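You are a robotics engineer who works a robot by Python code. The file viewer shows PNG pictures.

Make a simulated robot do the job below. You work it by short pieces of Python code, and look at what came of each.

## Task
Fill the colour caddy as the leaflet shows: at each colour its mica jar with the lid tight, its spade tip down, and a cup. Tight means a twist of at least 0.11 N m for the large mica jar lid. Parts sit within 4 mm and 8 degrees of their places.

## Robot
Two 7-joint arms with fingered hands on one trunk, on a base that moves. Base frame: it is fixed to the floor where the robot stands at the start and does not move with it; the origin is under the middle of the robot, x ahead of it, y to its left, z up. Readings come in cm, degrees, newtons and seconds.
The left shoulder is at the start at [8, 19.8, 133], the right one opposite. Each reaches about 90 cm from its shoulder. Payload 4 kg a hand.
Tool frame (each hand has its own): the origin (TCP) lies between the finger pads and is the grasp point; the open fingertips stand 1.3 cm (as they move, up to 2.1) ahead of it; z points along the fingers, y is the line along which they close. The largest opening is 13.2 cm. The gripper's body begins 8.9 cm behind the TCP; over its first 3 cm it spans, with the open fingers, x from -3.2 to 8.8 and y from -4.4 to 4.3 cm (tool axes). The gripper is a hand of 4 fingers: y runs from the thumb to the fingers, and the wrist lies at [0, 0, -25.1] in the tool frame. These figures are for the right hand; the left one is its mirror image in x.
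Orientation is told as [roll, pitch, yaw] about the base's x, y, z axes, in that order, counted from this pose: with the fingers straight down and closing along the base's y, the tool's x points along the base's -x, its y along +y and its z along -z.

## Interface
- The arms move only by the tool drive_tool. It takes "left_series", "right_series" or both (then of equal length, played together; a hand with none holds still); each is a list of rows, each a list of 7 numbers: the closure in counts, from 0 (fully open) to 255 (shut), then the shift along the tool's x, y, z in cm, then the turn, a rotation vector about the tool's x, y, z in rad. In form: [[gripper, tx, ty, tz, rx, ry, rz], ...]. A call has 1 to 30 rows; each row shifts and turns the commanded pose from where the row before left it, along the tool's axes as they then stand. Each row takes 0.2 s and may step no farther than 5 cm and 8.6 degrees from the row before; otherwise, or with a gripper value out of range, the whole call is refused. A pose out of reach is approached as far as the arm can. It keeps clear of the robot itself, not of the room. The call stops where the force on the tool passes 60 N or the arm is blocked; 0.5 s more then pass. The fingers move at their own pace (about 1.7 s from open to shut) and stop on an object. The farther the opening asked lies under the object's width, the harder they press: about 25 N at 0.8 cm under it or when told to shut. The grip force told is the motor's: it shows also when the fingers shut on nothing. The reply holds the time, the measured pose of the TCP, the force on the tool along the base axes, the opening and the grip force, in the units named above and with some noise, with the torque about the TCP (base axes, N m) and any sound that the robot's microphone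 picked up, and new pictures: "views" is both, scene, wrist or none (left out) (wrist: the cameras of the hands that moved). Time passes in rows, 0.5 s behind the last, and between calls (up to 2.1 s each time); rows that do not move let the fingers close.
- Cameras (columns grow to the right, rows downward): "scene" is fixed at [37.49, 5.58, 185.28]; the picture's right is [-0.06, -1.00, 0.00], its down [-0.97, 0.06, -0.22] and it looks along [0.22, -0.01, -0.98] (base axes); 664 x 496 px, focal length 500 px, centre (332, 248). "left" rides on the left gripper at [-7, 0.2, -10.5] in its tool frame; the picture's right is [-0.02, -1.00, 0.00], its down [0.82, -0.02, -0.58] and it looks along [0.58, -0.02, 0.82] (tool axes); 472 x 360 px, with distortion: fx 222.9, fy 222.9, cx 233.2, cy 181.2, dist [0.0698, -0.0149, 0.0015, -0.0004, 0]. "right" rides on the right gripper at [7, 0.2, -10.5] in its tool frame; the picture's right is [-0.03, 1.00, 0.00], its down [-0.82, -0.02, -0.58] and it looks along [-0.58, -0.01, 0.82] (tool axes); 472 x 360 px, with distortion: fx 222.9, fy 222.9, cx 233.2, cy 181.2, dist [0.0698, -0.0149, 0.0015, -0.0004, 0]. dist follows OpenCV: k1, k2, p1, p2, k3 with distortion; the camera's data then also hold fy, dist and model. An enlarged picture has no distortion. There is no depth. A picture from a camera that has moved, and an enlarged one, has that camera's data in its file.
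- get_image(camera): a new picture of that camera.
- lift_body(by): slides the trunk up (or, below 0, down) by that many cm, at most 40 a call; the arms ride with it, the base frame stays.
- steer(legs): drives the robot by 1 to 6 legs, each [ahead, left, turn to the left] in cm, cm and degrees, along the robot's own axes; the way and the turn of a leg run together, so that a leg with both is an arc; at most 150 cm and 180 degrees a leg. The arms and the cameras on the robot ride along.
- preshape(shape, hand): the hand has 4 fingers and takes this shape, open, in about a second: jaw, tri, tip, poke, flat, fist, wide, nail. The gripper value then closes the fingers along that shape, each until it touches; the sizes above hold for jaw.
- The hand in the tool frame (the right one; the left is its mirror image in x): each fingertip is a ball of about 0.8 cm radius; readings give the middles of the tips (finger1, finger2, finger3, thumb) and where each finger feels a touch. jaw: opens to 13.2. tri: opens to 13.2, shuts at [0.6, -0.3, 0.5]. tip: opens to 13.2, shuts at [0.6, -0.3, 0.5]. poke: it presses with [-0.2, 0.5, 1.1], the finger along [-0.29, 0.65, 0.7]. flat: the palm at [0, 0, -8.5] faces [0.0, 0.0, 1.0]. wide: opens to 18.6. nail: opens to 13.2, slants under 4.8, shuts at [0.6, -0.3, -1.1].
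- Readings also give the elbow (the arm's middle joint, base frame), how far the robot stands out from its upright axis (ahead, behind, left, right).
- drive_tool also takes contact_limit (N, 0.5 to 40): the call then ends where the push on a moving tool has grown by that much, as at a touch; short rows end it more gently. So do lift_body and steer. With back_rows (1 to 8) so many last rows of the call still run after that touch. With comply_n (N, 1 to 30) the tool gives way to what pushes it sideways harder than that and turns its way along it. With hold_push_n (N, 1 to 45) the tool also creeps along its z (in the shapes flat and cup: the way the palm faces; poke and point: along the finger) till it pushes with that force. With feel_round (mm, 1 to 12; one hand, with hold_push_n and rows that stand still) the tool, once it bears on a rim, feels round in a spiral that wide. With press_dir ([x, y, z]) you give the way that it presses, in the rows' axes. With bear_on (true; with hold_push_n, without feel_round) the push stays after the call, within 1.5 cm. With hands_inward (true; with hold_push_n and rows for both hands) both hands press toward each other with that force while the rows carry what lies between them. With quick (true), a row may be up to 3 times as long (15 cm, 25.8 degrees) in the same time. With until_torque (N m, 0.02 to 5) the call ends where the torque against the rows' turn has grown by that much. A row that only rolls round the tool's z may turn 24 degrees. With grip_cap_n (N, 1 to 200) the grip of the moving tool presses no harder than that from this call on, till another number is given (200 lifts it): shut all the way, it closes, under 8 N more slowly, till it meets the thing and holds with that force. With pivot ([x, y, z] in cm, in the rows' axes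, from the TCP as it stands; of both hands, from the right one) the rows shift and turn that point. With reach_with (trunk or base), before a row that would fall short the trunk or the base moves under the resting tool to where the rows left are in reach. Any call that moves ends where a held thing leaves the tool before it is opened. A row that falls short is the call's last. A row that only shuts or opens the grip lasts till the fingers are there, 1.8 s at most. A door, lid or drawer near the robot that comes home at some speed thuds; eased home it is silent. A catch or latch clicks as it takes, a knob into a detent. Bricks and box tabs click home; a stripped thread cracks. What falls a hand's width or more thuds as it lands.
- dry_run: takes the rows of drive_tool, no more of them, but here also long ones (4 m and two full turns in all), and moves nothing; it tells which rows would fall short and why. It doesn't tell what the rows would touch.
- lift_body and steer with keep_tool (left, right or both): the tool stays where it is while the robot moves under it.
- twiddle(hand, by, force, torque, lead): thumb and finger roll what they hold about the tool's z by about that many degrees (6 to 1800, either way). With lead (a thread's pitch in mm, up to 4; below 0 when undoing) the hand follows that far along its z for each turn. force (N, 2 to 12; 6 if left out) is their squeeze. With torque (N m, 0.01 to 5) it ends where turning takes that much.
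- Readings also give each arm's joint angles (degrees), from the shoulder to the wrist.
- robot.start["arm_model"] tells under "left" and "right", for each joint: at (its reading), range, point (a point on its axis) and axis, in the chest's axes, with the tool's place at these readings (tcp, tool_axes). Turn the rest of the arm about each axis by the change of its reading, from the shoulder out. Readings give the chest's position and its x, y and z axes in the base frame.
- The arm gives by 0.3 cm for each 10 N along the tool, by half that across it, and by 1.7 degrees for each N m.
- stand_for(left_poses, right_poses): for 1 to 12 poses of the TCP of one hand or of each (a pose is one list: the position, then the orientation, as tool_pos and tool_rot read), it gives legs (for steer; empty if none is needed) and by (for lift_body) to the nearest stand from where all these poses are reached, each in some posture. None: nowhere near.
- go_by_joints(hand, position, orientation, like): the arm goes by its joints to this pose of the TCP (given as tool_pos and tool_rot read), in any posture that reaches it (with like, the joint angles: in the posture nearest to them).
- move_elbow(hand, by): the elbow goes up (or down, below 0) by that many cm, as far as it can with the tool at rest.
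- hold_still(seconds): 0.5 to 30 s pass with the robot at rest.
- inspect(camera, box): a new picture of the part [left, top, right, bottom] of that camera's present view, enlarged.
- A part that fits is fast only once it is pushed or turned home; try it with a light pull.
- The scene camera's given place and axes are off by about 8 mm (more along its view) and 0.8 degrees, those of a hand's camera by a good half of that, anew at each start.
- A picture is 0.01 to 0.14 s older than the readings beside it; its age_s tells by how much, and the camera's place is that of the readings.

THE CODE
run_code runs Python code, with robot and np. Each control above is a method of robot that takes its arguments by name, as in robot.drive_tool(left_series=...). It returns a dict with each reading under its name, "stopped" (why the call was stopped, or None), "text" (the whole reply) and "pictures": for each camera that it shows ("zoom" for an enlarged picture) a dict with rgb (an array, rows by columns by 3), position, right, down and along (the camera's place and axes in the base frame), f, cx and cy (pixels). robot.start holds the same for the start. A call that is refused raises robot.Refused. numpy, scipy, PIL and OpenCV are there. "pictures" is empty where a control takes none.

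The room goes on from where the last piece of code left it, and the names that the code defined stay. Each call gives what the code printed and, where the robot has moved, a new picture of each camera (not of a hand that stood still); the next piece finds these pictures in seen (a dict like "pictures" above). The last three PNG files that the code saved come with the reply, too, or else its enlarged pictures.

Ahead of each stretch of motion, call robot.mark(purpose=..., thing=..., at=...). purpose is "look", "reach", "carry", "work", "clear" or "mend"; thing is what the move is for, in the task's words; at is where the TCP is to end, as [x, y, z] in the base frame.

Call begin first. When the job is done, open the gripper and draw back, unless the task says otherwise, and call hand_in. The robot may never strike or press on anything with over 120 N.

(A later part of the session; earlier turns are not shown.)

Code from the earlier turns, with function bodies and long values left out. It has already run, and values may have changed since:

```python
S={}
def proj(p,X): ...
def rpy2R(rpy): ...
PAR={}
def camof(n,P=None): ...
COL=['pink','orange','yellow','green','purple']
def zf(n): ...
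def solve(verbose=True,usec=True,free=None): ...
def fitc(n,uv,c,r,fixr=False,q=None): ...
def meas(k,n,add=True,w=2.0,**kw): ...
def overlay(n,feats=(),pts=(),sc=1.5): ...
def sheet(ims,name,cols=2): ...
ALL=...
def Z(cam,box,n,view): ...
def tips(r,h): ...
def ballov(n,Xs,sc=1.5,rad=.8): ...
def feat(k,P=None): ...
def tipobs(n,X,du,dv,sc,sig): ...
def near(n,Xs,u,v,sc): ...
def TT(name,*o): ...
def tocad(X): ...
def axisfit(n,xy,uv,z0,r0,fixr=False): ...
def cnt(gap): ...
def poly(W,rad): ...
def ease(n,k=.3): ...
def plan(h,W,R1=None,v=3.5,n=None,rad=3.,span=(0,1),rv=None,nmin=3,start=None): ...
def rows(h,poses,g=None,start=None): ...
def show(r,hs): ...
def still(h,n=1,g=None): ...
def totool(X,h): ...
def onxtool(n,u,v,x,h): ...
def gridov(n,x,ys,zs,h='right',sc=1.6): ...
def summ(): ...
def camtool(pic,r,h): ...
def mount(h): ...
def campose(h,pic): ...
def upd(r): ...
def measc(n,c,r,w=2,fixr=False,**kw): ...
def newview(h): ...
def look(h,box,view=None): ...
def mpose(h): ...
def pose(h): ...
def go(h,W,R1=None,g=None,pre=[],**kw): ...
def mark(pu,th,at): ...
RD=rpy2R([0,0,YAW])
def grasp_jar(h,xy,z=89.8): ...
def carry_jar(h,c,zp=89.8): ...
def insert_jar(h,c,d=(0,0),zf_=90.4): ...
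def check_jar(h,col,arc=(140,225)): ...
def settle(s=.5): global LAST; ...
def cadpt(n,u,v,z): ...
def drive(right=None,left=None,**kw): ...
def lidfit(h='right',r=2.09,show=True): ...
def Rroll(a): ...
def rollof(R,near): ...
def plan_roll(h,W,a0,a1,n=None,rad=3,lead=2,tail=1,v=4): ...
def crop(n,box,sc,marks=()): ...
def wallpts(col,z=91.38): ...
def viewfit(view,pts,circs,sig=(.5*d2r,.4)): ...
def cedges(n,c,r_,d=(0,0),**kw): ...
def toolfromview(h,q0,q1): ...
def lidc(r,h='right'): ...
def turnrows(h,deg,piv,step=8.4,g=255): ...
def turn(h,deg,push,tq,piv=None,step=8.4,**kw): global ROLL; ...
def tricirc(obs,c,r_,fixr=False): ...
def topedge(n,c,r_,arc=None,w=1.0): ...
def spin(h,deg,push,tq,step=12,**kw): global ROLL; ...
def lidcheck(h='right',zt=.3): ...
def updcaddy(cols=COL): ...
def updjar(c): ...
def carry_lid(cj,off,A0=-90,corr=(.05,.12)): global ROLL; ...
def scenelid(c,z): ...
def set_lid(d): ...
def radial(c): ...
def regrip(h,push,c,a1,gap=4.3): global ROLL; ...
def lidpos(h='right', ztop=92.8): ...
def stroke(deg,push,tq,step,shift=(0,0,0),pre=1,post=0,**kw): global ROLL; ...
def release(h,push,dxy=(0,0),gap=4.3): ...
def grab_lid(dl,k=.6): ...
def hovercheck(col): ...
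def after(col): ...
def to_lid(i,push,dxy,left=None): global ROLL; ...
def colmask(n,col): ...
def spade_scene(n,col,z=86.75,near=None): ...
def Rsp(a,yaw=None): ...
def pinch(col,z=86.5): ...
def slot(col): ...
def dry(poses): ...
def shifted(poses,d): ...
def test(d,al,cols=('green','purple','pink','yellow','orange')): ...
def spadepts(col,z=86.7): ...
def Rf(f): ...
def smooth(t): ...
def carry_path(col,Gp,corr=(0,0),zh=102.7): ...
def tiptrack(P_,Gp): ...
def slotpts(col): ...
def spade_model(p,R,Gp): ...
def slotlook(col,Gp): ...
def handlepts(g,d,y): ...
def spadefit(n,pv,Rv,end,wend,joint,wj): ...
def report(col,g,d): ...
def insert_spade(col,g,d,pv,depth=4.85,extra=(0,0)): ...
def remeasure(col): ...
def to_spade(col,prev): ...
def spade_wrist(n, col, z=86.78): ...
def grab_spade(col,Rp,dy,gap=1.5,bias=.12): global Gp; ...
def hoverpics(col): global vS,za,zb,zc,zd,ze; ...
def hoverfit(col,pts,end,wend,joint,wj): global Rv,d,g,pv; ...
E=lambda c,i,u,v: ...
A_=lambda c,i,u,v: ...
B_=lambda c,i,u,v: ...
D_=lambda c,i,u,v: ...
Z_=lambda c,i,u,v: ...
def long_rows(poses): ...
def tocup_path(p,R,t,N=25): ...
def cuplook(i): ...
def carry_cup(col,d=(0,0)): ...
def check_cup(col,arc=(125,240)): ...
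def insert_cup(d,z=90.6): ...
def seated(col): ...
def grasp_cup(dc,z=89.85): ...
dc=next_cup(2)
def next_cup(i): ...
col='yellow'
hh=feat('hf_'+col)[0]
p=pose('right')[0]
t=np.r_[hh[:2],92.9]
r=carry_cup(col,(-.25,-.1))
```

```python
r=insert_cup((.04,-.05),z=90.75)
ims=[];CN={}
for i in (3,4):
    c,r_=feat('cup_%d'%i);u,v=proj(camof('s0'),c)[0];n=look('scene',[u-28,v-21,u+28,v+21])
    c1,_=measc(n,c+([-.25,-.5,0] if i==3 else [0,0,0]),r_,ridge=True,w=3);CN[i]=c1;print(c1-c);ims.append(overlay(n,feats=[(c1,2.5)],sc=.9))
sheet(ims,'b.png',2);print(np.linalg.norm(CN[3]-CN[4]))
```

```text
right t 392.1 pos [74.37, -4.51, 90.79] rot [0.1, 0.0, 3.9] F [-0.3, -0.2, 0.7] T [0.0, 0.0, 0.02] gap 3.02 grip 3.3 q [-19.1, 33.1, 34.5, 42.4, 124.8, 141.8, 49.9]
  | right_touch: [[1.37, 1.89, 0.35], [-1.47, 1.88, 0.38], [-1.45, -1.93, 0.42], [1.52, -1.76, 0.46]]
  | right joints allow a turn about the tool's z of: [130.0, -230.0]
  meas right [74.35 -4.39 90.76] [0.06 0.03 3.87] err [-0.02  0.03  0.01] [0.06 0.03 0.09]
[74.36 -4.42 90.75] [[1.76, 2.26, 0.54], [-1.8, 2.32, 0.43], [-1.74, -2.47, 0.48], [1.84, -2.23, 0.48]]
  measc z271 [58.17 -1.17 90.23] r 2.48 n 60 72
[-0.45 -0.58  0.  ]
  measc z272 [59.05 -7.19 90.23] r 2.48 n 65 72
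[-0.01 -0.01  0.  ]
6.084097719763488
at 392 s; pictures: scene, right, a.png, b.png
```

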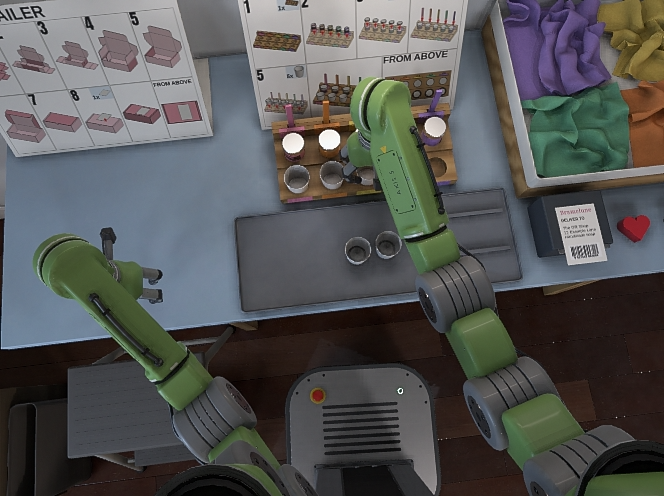

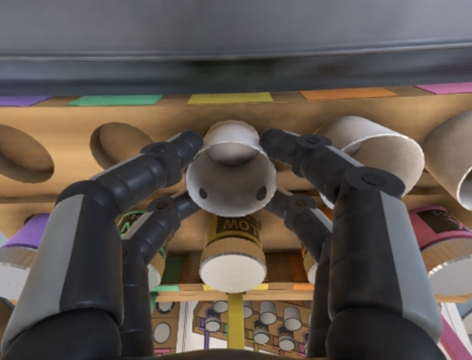

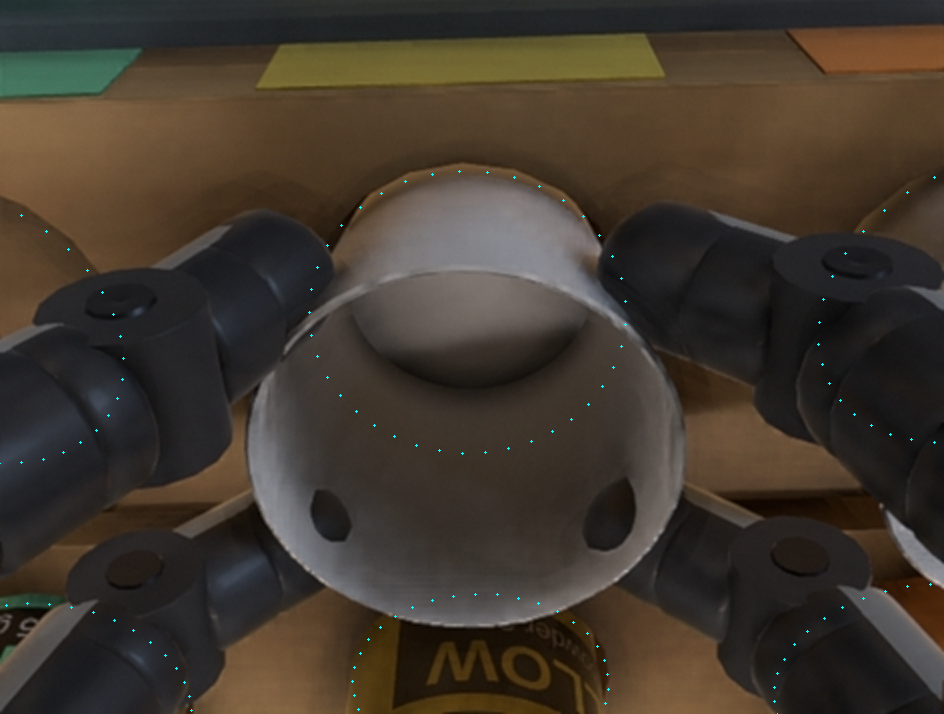

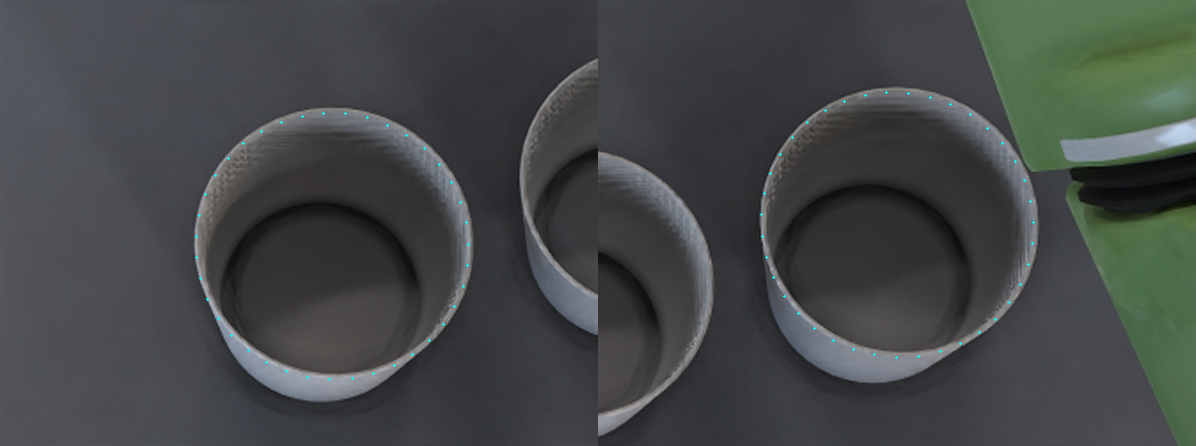

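```python
PAR['cup_3']=np.r_[CN[3][:2],PAR['cup_3'][2:]] if len(PAR['cup_3'])>2 else CN[3][:2].copy()
print(feat('cup_3'))
p,R=pose('right');t=np.r_[CN[3][:2],92.3];hh=feat('hf_green')[0]
for yaw in(8.3-75,8.3+75):
    RT=rpy2R([0,0,yaw])
    P_=plan('right',[np.r_[p[:2],95],np.r_[t[:2],94.2],t],RT,v=3.2,rad=[2.2,1.9],span=(.08,.95))
    P2=P_+[(np.r_[t[:2],89.85],RT)]
    P3=plan('right',[np.r_[t[:2],95.8],np.r_[hh[:2],95.3],np.r_[hh[:2],92.9]],RD,v=3.,rad=[3.2,2.2],span=(.1,.9),start=P2[-1])
    print(yaw,len(P_),len(P3),robot.dry_run(right_series=rows('right',(P2+P3)[:30],cnt(4.3)))['text'])
```

```text
(array([58.17, -1.17, 90.23]), np.float64(2.48961850839049))
-66.7 13 14 every row is in reach
right fingertips at the last pose, as now bent (base frame): [[73.0, -9.4, 92.5], [76.6, -9.1, 92.6], [76.9, -13.8, 92.5], [73.2, -13.8, 92.5]]
83.3 15 16 every row is in reach
right fingertips at the last pose, as now bent (base frame): [[72.8, -9.3, 93.7], [76.4, -9.0, 93.8], [76.7, -13.7, 93.7], [73.0, -13.8, 93.7]]
at 392 s; pictures: scene
```

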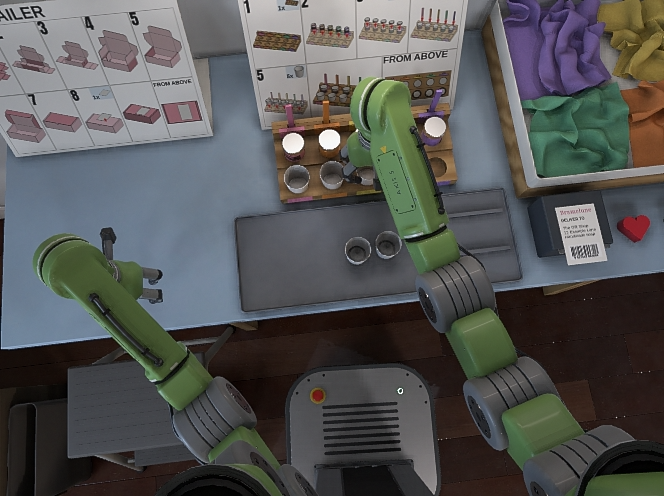

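```python
RT=rpy2R([0,0,-66.7])
p,R=pose('right')
mark('clear','cup',p+[0,0,3])
r=drive(still('right',1,cnt(4.3)),gain=0)
mark('reach','cup',np.r_[t[:2],89.85])
P_=plan('right',[np.r_[p[:2],95],np.r_[t[:2],94.2],t],RT,v=3.2,rad=[2.2,1.9],span=(.12,.95))
r=drive(rows('right',P_,[cnt(4.3)]*4+[cnt(4.75)]*(len(P_)-4)))
dc=cuplook(3)
sheet([seated('orange'),seated('yellow')],'b.png',2)
```

```text
right t 393.4 pos [74.46, -4.36, 90.65] rot [0.1, 0.0, 3.9] F [-0.4, -0.2, 0.4] T [-0.03, 0.02, 0.03] gap 4.28 grip 0.1 q [-19.1, 33.1, 34.4, 42.4, 124.8, 141.7, 50.0]
  | left_mean force: [-0.04, -0.13, -0.1]
  | right_mean force: [0.02, -0.13, 0.79]
  | right joints allow a turn about the tool's z of: [130.0, -230.0]
  meas right [74.3  -4.38 90.82] [-0.    0.07  3.9 ] err [-0.06  0.04  0.07] [-0.01  0.07  0.13]
right t 397.1 pos [58.12, -1.0, 92.39] rot [0.1, -0.1, -67.0] F [0.1, -0.3, 0.9] T [0.01, 0.01, -0.02] gap 4.81 grip 0.0 q [-30.4, -9.5, 75.9, 52.0, 105.3, 164.3, 112.6]
  | right joints allow a turn about the tool's z of: [60.0, -300.0]
  meas right [58.29 -1.17 92.27] [ -0.01  -0.   -66.84] err [ 0.12 -0.01 -0.03] [-0.    0.01 -0.14]
cup_3 z273 d [ 0.14 -0.12] r 2.49 n 44 65 rms 0.16
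cup - tcp [ 0.02 -0.11]
  measc z274 [73.92  2.98 91.08] r 2.48 n 72 72
orange cup rim - pocket [-0.04  0.11]
  measc z275 [74.51 -4.33 91.08] r 2.48 n 55 58
yellow cup rim - pocket [ 0.06 -0.02]
at 397 s; pictures: scene, right, a.png, b.png
```

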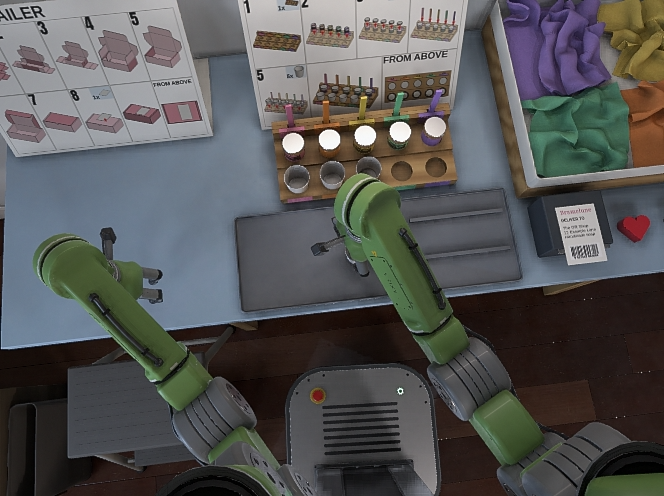

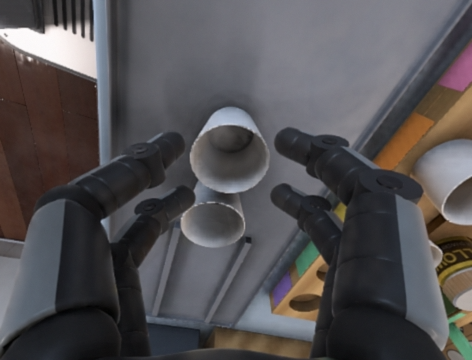

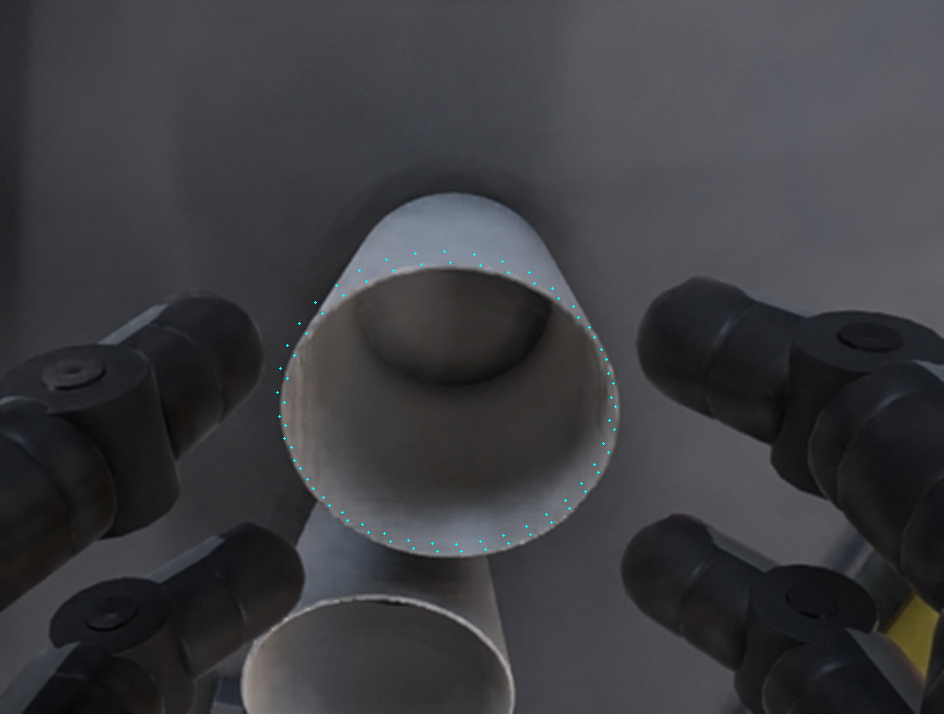

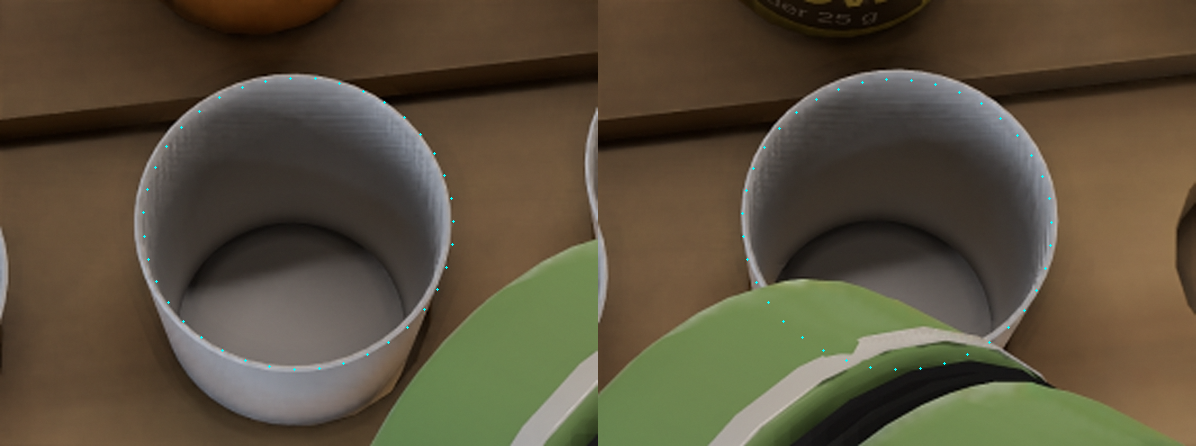

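```python
p=mpose('right')[0];t=np.r_[p[:2]+dc,89.85]
r=go('right',[t+[0,0,1.7],t],RT,cnt(4.75),n=5,rad=.3,contact_limit=3,gain=0)
assert not r['stopped']
r=drive(still('right',1,255),grip_cap_n=3.5,gain=0);print(r['right_fingertips'],lidc(r));zg=mpose('right')[0][2]
assert abs(lidc(r)[1]-2.95)<.2
col='green';hh=feat('hf_'+col)[0];p=pose('right')[0];t=np.r_[hh[:2]+[-.2,-.1],92.9]
mark('carry','cup',np.r_[hh[:2],90.7])
r=go('right',[np.r_[p[:2],95.8],np.r_[t[:2],95.3],t],RD,v=3.0,rad=[2.5,2.2],span=(.14,.88));print(t,r['right_fingertips'])
n,hc,cb=check_cup(col)
```

```text
right t 398.6 pos [58.4, -1.25, 89.9] rot [0.0, -0.2, -67.0] F [1.3, -0.4, 0.1] T [0.0, -0.05, 0.02] gap 4.81 grip 0.1 q [-30.2, -9.4, 70.8, 54.2, 113.7, 155.1, 120.8]
  | right joints allow a turn about the tool's z of: [60.0, -310.0]
  meas right [58.46 -1.23 89.89] [  0.08  -0.07 -66.87] err [0.15 0.06 0.04] [-0.03 -0.1  -0.17]
right t 399.7 pos [58.4, -1.25, 89.93] rot [0.1, -0.2, -67.0] F [0.4, -0.7, 0.2] T [0.03, -0.01, 0.03] gap 3.24 grip 3.1 q [-30.2, -9.4, 70.8, 54.3, 113.7, 155.1, 120.7]
  | left_mean force: [0.1, -0.03, -0.14]
  | right_mean force: [0.05, -0.23, 0.15]
  | right_touch: [[1.5, 1.8, 0.4], [-1.5, 1.9, 0.38], [-1.47, -1.88, 0.38], [1.51, -1.86, 0.39]]
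  | right joints allow a turn about the tool's z of: [60.0, -310.0]
  meas right [58.46 -1.23 89.91] [  0.14  -0.07 -66.84] err [0.15 0.05 0.06] [-0.01 -0.16 -0.14]
[[1.75, 2.55, 0.5], [-1.8, 2.38, 0.53], [-1.79, -2.43, 0.51], [1.9, -2.45, 0.46]] (array([ 0.08, -0.01,  0.3 ]), np.float64(3.0499396784649546))
right t 403.0 pos [74.82, -11.64, 92.94] rot [0.0, 0.0, 3.6] F [-0.3, -0.9, -0.1] T [0.01, 0.06, -0.04] gap 3.12 grip 2.8 q [-11.9, 25.0, 60.1, 20.5, 130.6, 133.6, 48.8]
  | right_touch: [[1.57, 1.83, 0.5], [-1.46, 1.89, 0.42], [-1.56, -1.74, 0.33], [1.68, -1.76, 0.42]]
  | right joints allow a turn about the tool's z of: [140.0, -220.0]
  meas right [ 74.8  -11.64  92.93] [0.02 0.03 3.56] err [ 0.05 -0.05  0.03] [ 0.02  0.03 -0.22]
[ 74.75 -11.58  92.9 ] [[1.81, 2.43, 0.48], [-1.8, 2.38, 0.53], [-1.79, -2.32, 0.53], [1.91, -2.41, 0.5]]
hf_green z276 d [-0.05 -0.06] r 2.23 n 22 23 rms 0.13
  measc z276 [ 74.82 -11.53  93.4 ] r 2.52 n 29 48
rim in tool [-0.03  0.11 -0.47]
  measc z276 [ 74.92 -11.49  88.43] r 1.98 n 23 23
base in tool [-0.13  0.14  4.5 ] hole - base [-0.02 -0.06] hole - tcp [0.1 0.1]
at 403 s; pictures: scene, right, a.png
```

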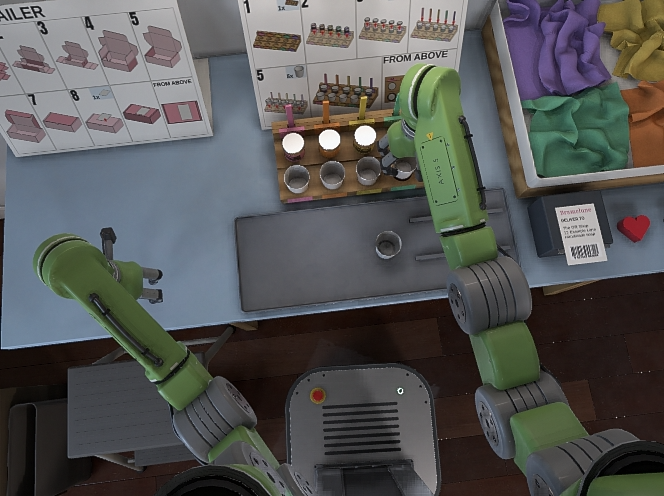

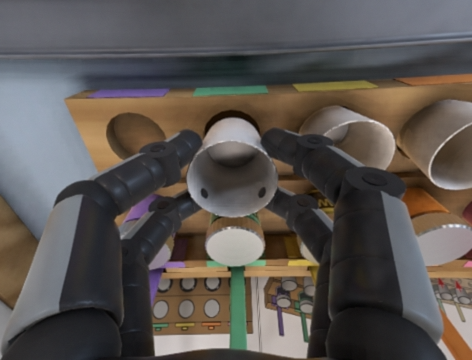

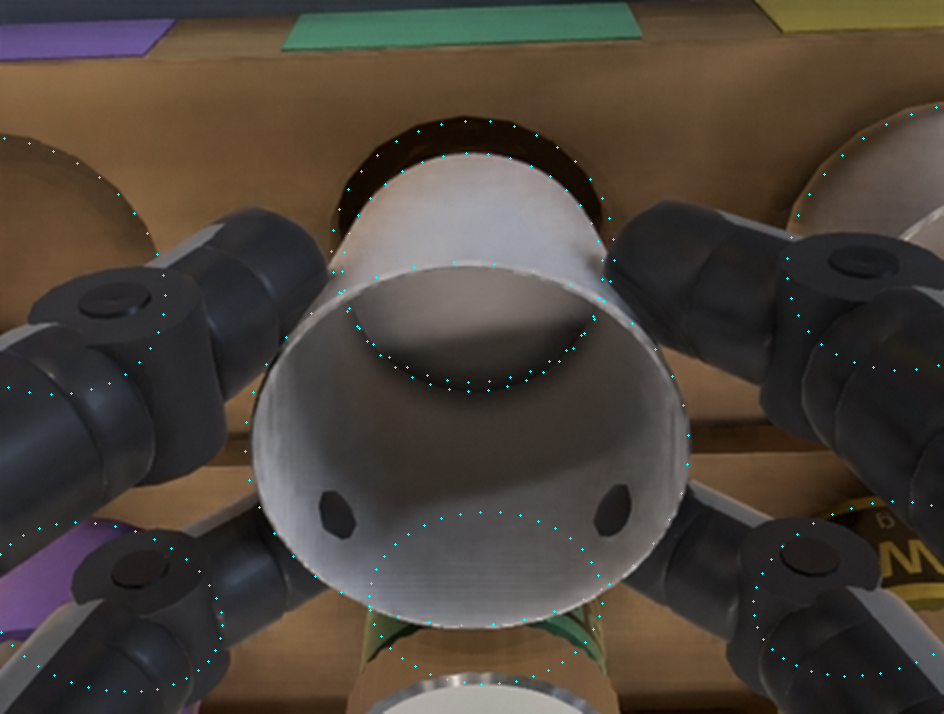

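```python
c,r_=feat('cup_4');u,v=proj(camof('s0'),c)[0];n=look('scene',[u-28,v-21,u+28,v+21]);c1,_=measc(n,c,r_,ridge=True,w=3);print('cup4 moved',c1-c)
r=insert_cup((-.04,-.08),z=90.75)
assert not r['stopped']
sheet([overlay('z%d'%(len(S)-1),ALL,sc=1.5)],'c.png',1)
p,R=pose('right')
mark('clear','cup',p+[0,0,3])
r=drive(still('right',1,cnt(4.3)),gain=0)
t=np.r_[c1[:2],92.3]
mark('reach','cup',np.r_[t[:2],89.85])
P_=plan('right',[np.r_[p[:2],95],np.r_[t[:2],94.0],t],RD,v=3.2,rad=[2.2,1.7])
r=drive(rows('right',P_,[cnt(4.3)]*4+[cnt(4.9)]*(len(P_)-4)))
dc=cuplook(4)
sheet([seated('yellow'),seated('green')],'b.png',2)
```

```text
measc z277 [59.04 -7.16 90.23] r 2.50 n 67 72
cup4 moved [-0.02  0.02  0.  ]
right t 404.5 pos [74.8, -11.63, 90.81] rot [-0.1, -0.1, 3.6] F [-0.5, -0.7, 1.1] T [0.0, 0.03, 0.02] gap 3.12 grip 2.9 q [-11.8, 24.0, 57.3, 22.7, 132.6, 130.6, 50.8]
  | right_touch: [[1.63, 1.94, 0.49], [-1.48, 1.86, 0.41], [-1.63, -1.67, 0.33], [1.55, -1.74, 0.45]]
  | right joints allow a turn about the tool's z of: [140.0, -230.0]
  meas right [ 74.83 -11.78  90.74] [-0.18 -0.04  3.55] err [ 0.07 -0.07 -0.01] [-0.17 -0.05 -0.22]
[ 74.76 -11.72  90.75] [[1.81, 2.43, 0.48], [-1.8, 2.38, 0.53], [-1.79, -2.32, 0.53], [1.91, -2.41, 0.5]]
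right t 405.8 pos [74.78, -11.64, 90.76] rot [-0.1, -0.1, 3.6] F [0.8, 0.5, 0.2] T [0.02, 0.0, -0.05] gap 4.3 grip 0.0 q [-11.8, 23.9, 57.3, 22.7, 132.6, 130.5, 50.8]
  | left_mean force: [-0.18, 0.11, 0.01]
  | right_mean force: [0.04, 0.22, 0.25]
  | right joints allow a turn about the tool's z of: [140.0, -230.0]
  meas right [ 74.82 -11.78  90.69] [-0.18 -0.03  3.57] err [ 0.06 -0.06 -0.06] [-0.18 -0.04 -0.2 ]
right t 408.0 pos [58.96, -7.18, 92.4] rot [-0.1, -0.1, 3.6] F [0.2, -0.3, -0.2] T [-0.03, -0.01, 0.0] gap 4.9 grip 0.0 q [-22.6, -19.0, 90.1, 44.2, 114.7, 153.9, 43.8]
  | right joints allow a turn about the tool's z of: [130.0, -220.0]
  meas right [59.07 -7.12 92.44] [-0.11 -0.13  3.6 ] err [0.03 0.04 0.14] [-0.1  -0.13 -0.18]
cup_4 z279 d [0.14 0.03] r 2.52 n 52 69 rms 0.13
cup - tcp [ 0.13 -0.02]
  measc z280 [74.52 -4.32 91.08] r 2.48 n 72 72
yellow cup rim - pocket [ 0.07 -0.02]
  measc z281 [ 74.93 -11.53  91.08] r 2.47 n 47 48
green cup rim - pocket [-0.02 -0.04]
at 408 s; pictures: scene, right, c.png, a.png, b.png
```

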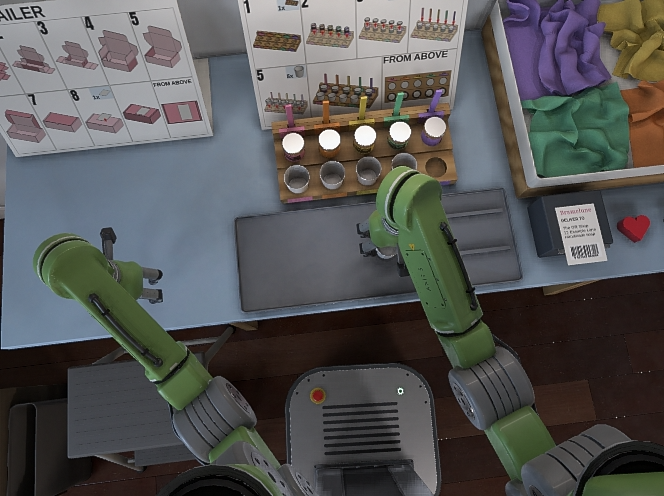

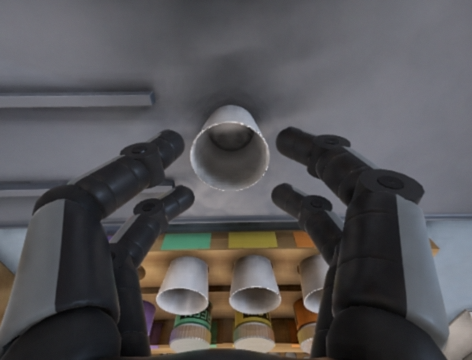

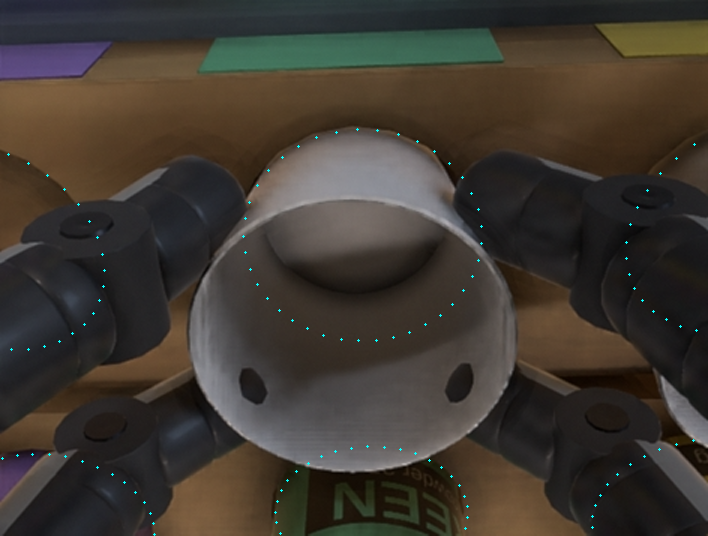

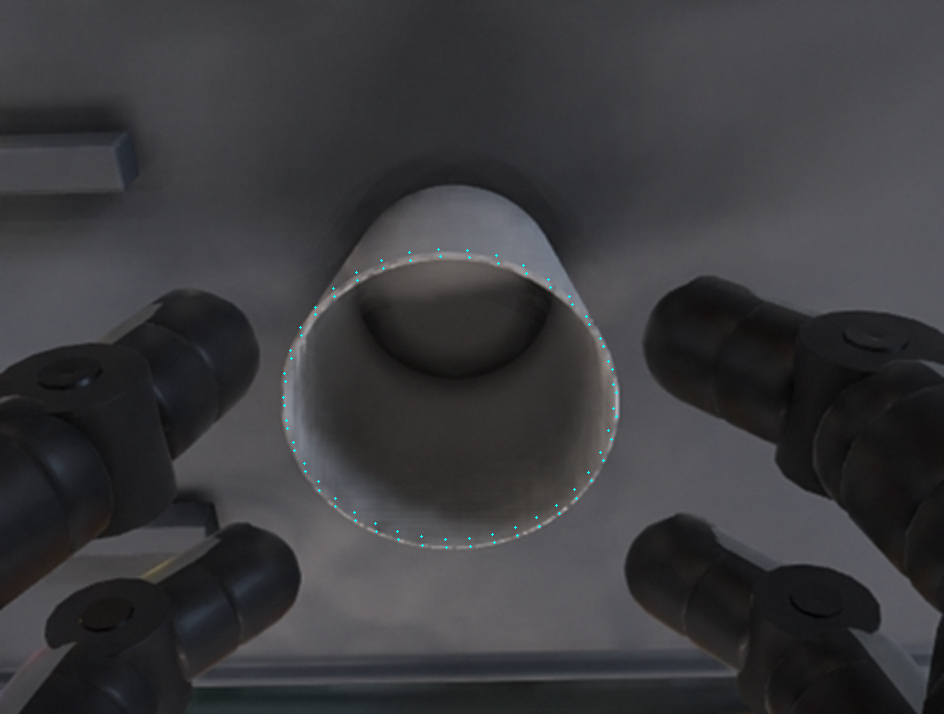

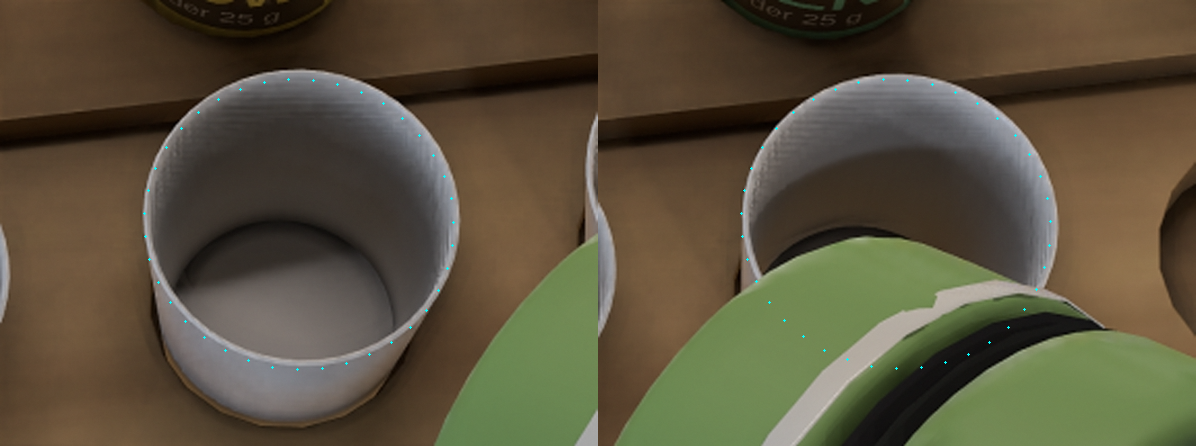

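```python
p=mpose('right')[0];t=np.r_[p[:2]+dc+[-.1,0],89.85]
r=go('right',[t+[0,0,1.7],t],RD,cnt(4.9),n=5,rad=.3,contact_limit=3,gain=0)
assert not r['stopped']
r=drive(still('right',1,255),grip_cap_n=3.5,gain=0);print(r['right_fingertips'],lidc(r));zg=mpose('right')[0][2]
assert abs(lidc(r)[1]-2.95)<.2
col='purple'
r=carry_cup(col,(-.2,-.15))
n,hc,cb=check_cup(col)
```

```text
right t 409.5 pos [59.08, -7.15, 89.93] rot [0.0, 0.0, 3.6] F [-0.3, 0.1, 0.5] T [-0.01, 0.01, 0.02] gap 4.9 grip 0.0 q [-22.6, -18.4, 83.9, 48.3, 117.8, 150.4, 46.8]
  | right joints allow a turn about the tool's z of: [130.0, -220.0]
  meas right [59.08 -7.02 90.03] [-0.01 -0.02  3.59] err [-0.02  0.13  0.18] [-0.01 -0.02 -0.19]
right t 410.8 pos [59.13, -7.09, 89.83] rot [-0.1, -0.1, 3.6] F [0.3, -0.1, -0.8] T [-0.01, 0.02, 0.0] gap 3.07 grip 3.6 q [-22.6, -18.4, 83.8, 48.4, 117.9, 150.3, 46.9]
  | left_mean force: [-0.11, 0.12, 0.08]
  | right_mean force: [-0.12, -0.07, -0.01]
  | right_touch: [[1.4, 1.86, 0.5], [-1.35, 1.84, 0.36], [-1.36, -1.85, 0.37], [1.42, -1.96, 0.49]]
  | right joints allow a turn about the tool's z of: [130.0, -220.0]
  meas right [59.14 -7.11 89.84] [-0.02 -0.07  3.42] err [ 0.04  0.04 -0.01] [-0.01 -0.08 -0.35]
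[[1.79, 2.31, 0.48], [-1.82, 2.39, 0.53], [-1.78, -2.44, 0.49], [1.89, -2.37, 0.55]] (array([-0.03, -0.04,  0.3 ]), np.float64(2.9949439629760337))
right t 413.5 pos [75.11, -18.83, 92.93] rot [0.0, 0.1, 3.6] F [0.5, 0.4, -0.7] T [-0.01, -0.01, -0.01] gap 3.11 grip 2.7 q [-4.2, 23.7, 58.4, 26.6, 126.5, 139.5, 37.0]
  | right_touch: [[1.37, 1.75, 0.38], [-1.38, 1.9, 0.42], [-1.35, -1.9, 0.34], [1.43, -1.89, 0.37]]
  | right joints allow a turn about the tool's z of: [150.0, -220.0]
  meas right [ 75.19 -18.91  92.89] [-0.02  0.12  3.63] err [-0.05 -0.09 -0.01] [-0.03  0.12 -0.15]
[ 75.24 -18.81  92.9 ] [[1.79, 2.31, 0.48], [-1.81, 2.29, 0.52], [-1.78, -2.44, 0.49], [1.89, -2.37, 0.55]]
hf_purple z282 d [-0.14 -0.05] r 2.23 n 21 23 rms 0.15
  measc z282 [ 75.25 -18.87  93.36] r 2.45 n 31 46
rim in tool [-0.07  0.03 -0.47]
  measc z282 [ 75.32 -18.82  88.39] r 1.98 n 22 23
base in tool [-0.14  0.08  4.5 ] hole - base [-0.02  0.1 ] hole - tcp [0.11 0.19]
at 414 s; pictures: scene, right, a.png
```

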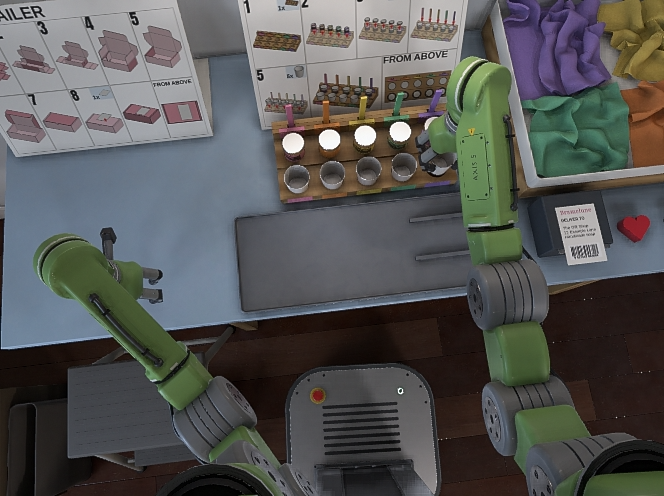

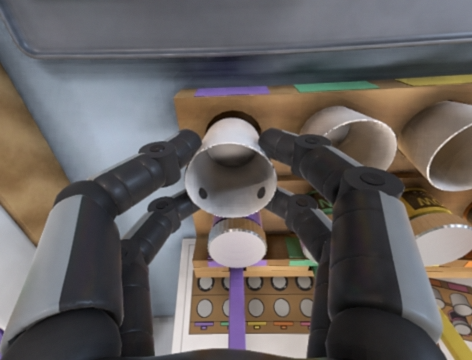

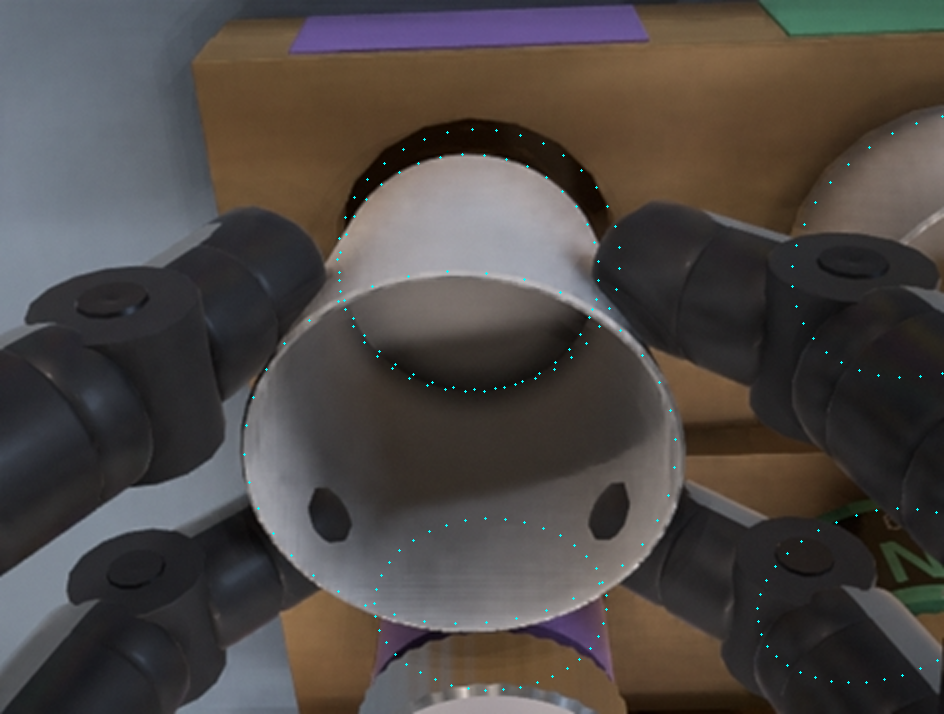

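```python
r=insert_cup((-.04,.09),z=90.72)
assert not r['stopped']
sheet([overlay('z%d'%(len(S)-1),ALL,sc=1.5)],'c.png',1)
p,R=pose('right');t=np.array([58.,-24,95.5])
mark('clear','cup',t)
r=drive(still('right',1,cnt(4.3)),gain=0)
P_=plan('right',[np.r_[p[:2],95.3],t],rpy2R([0,-12,3.8]),v=3.2,rad=[2.3],span=(.25,1))
r=drive(rows('right',P_,[cnt(4.3)]*4+[cnt(9)]*(len(P_)-4)) if False else rows('right',P_,[cnt(4.3)]*5+[0]*(len(P_)-5)))
sheet([seated(c) for c in COL],'b.png',3)
n=look('scene',[262,80,470,215]);sheet([overlay(n,sc=2.4)],'a.png',1)
```

```text
right t 415.2 pos [75.12, -18.69, 90.71] rot [0.0, -0.1, 3.6] F [0.2, 0.1, 1.5] T [-0.02, 0.02, -0.02] gap 3.11 grip 3.4 q [-4.3, 22.4, 55.6, 29.3, 128.6, 136.4, 39.3]
  | right_touch: [[1.45, 1.81, 0.38], [-1.39, 1.93, 0.39], [-1.45, -1.89, 0.36], [1.57, -1.72, 0.39]]
  | right joints allow a turn about the tool's z of: [150.0, -220.0]
  meas right [ 75.14 -18.78  90.76] [-0.09 -0.1   3.54] err [-0.01  0.04  0.04] [-0.09 -0.1  -0.24]
[ 75.15 -18.82  90.72] [[1.79, 2.31, 0.48], [-1.81, 2.29, 0.52], [-1.81, -2.38, 0.49], [1.89, -2.37, 0.55]]
right t 416.4 pos [75.1, -18.72, 90.66] rot [0.0, -0.1, 3.6] F [-0.3, -0.8, -0.7] T [-0.02, 0.0, 0.0] gap 4.29 grip 0.1 q [-4.3, 22.4, 55.5, 29.3, 128.7, 136.3, 39.3]
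  | left_mean force: [0.05, -0.05, 0.11]
  | right_mean force: [0.22, 0.15, 0.46]
  | right joints allow a turn about the tool's z of: [150.0, -220.0]
  meas right [ 75.12 -18.81  90.7 ] [-0.1  -0.03  3.52] err [-0.03  0.01 -0.02] [-0.1  -0.03 -0.26]
right t 419.2 pos [57.89, -24.07, 95.38] rot [0.0, -11.9, 3.9] F [-0.6, -0.7, 1.0] T [0.03, 0.04, 0.0] gap 13.19 grip 0.0 q [2.8, -41.9, 94.2, 72.4, 121.2, 148.1, 23.7]
  | right joints allow a turn about the tool's z of: [160.0, -190.0]
  meas right [ 57.86 -24.09  95.31] [ -0.1  -12.02   3.89] err [-0.14 -0.09 -0.19] [-0.1  -0.02  0.07]
  measc z284 [73.38 10.13 91.08] r 2.48 n 72 72
pink cup rim - pocket [-0.08  0.08]
  measc z285 [73.92  2.98 91.08] r 2.48 n 72 72
orange cup rim - pocket [-0.04  0.11]
  measc z286 [74.52 -4.32 91.08] r 2.48 n 72 72
yellow cup rim - pocket [ 0.07 -0.02]
  measc z287 [ 74.94 -11.51  91.08] r 2.48 n 72 72
green cup rim - pocket [-0.   -0.03]
  measc z288 [ 75.39 -18.73  91.08] r 2.48 n 72 72
purple cup rim - pocket [-0.05 -0.07]
at 419 s; pictures: scene, right, c.png, b.png, a.png
```

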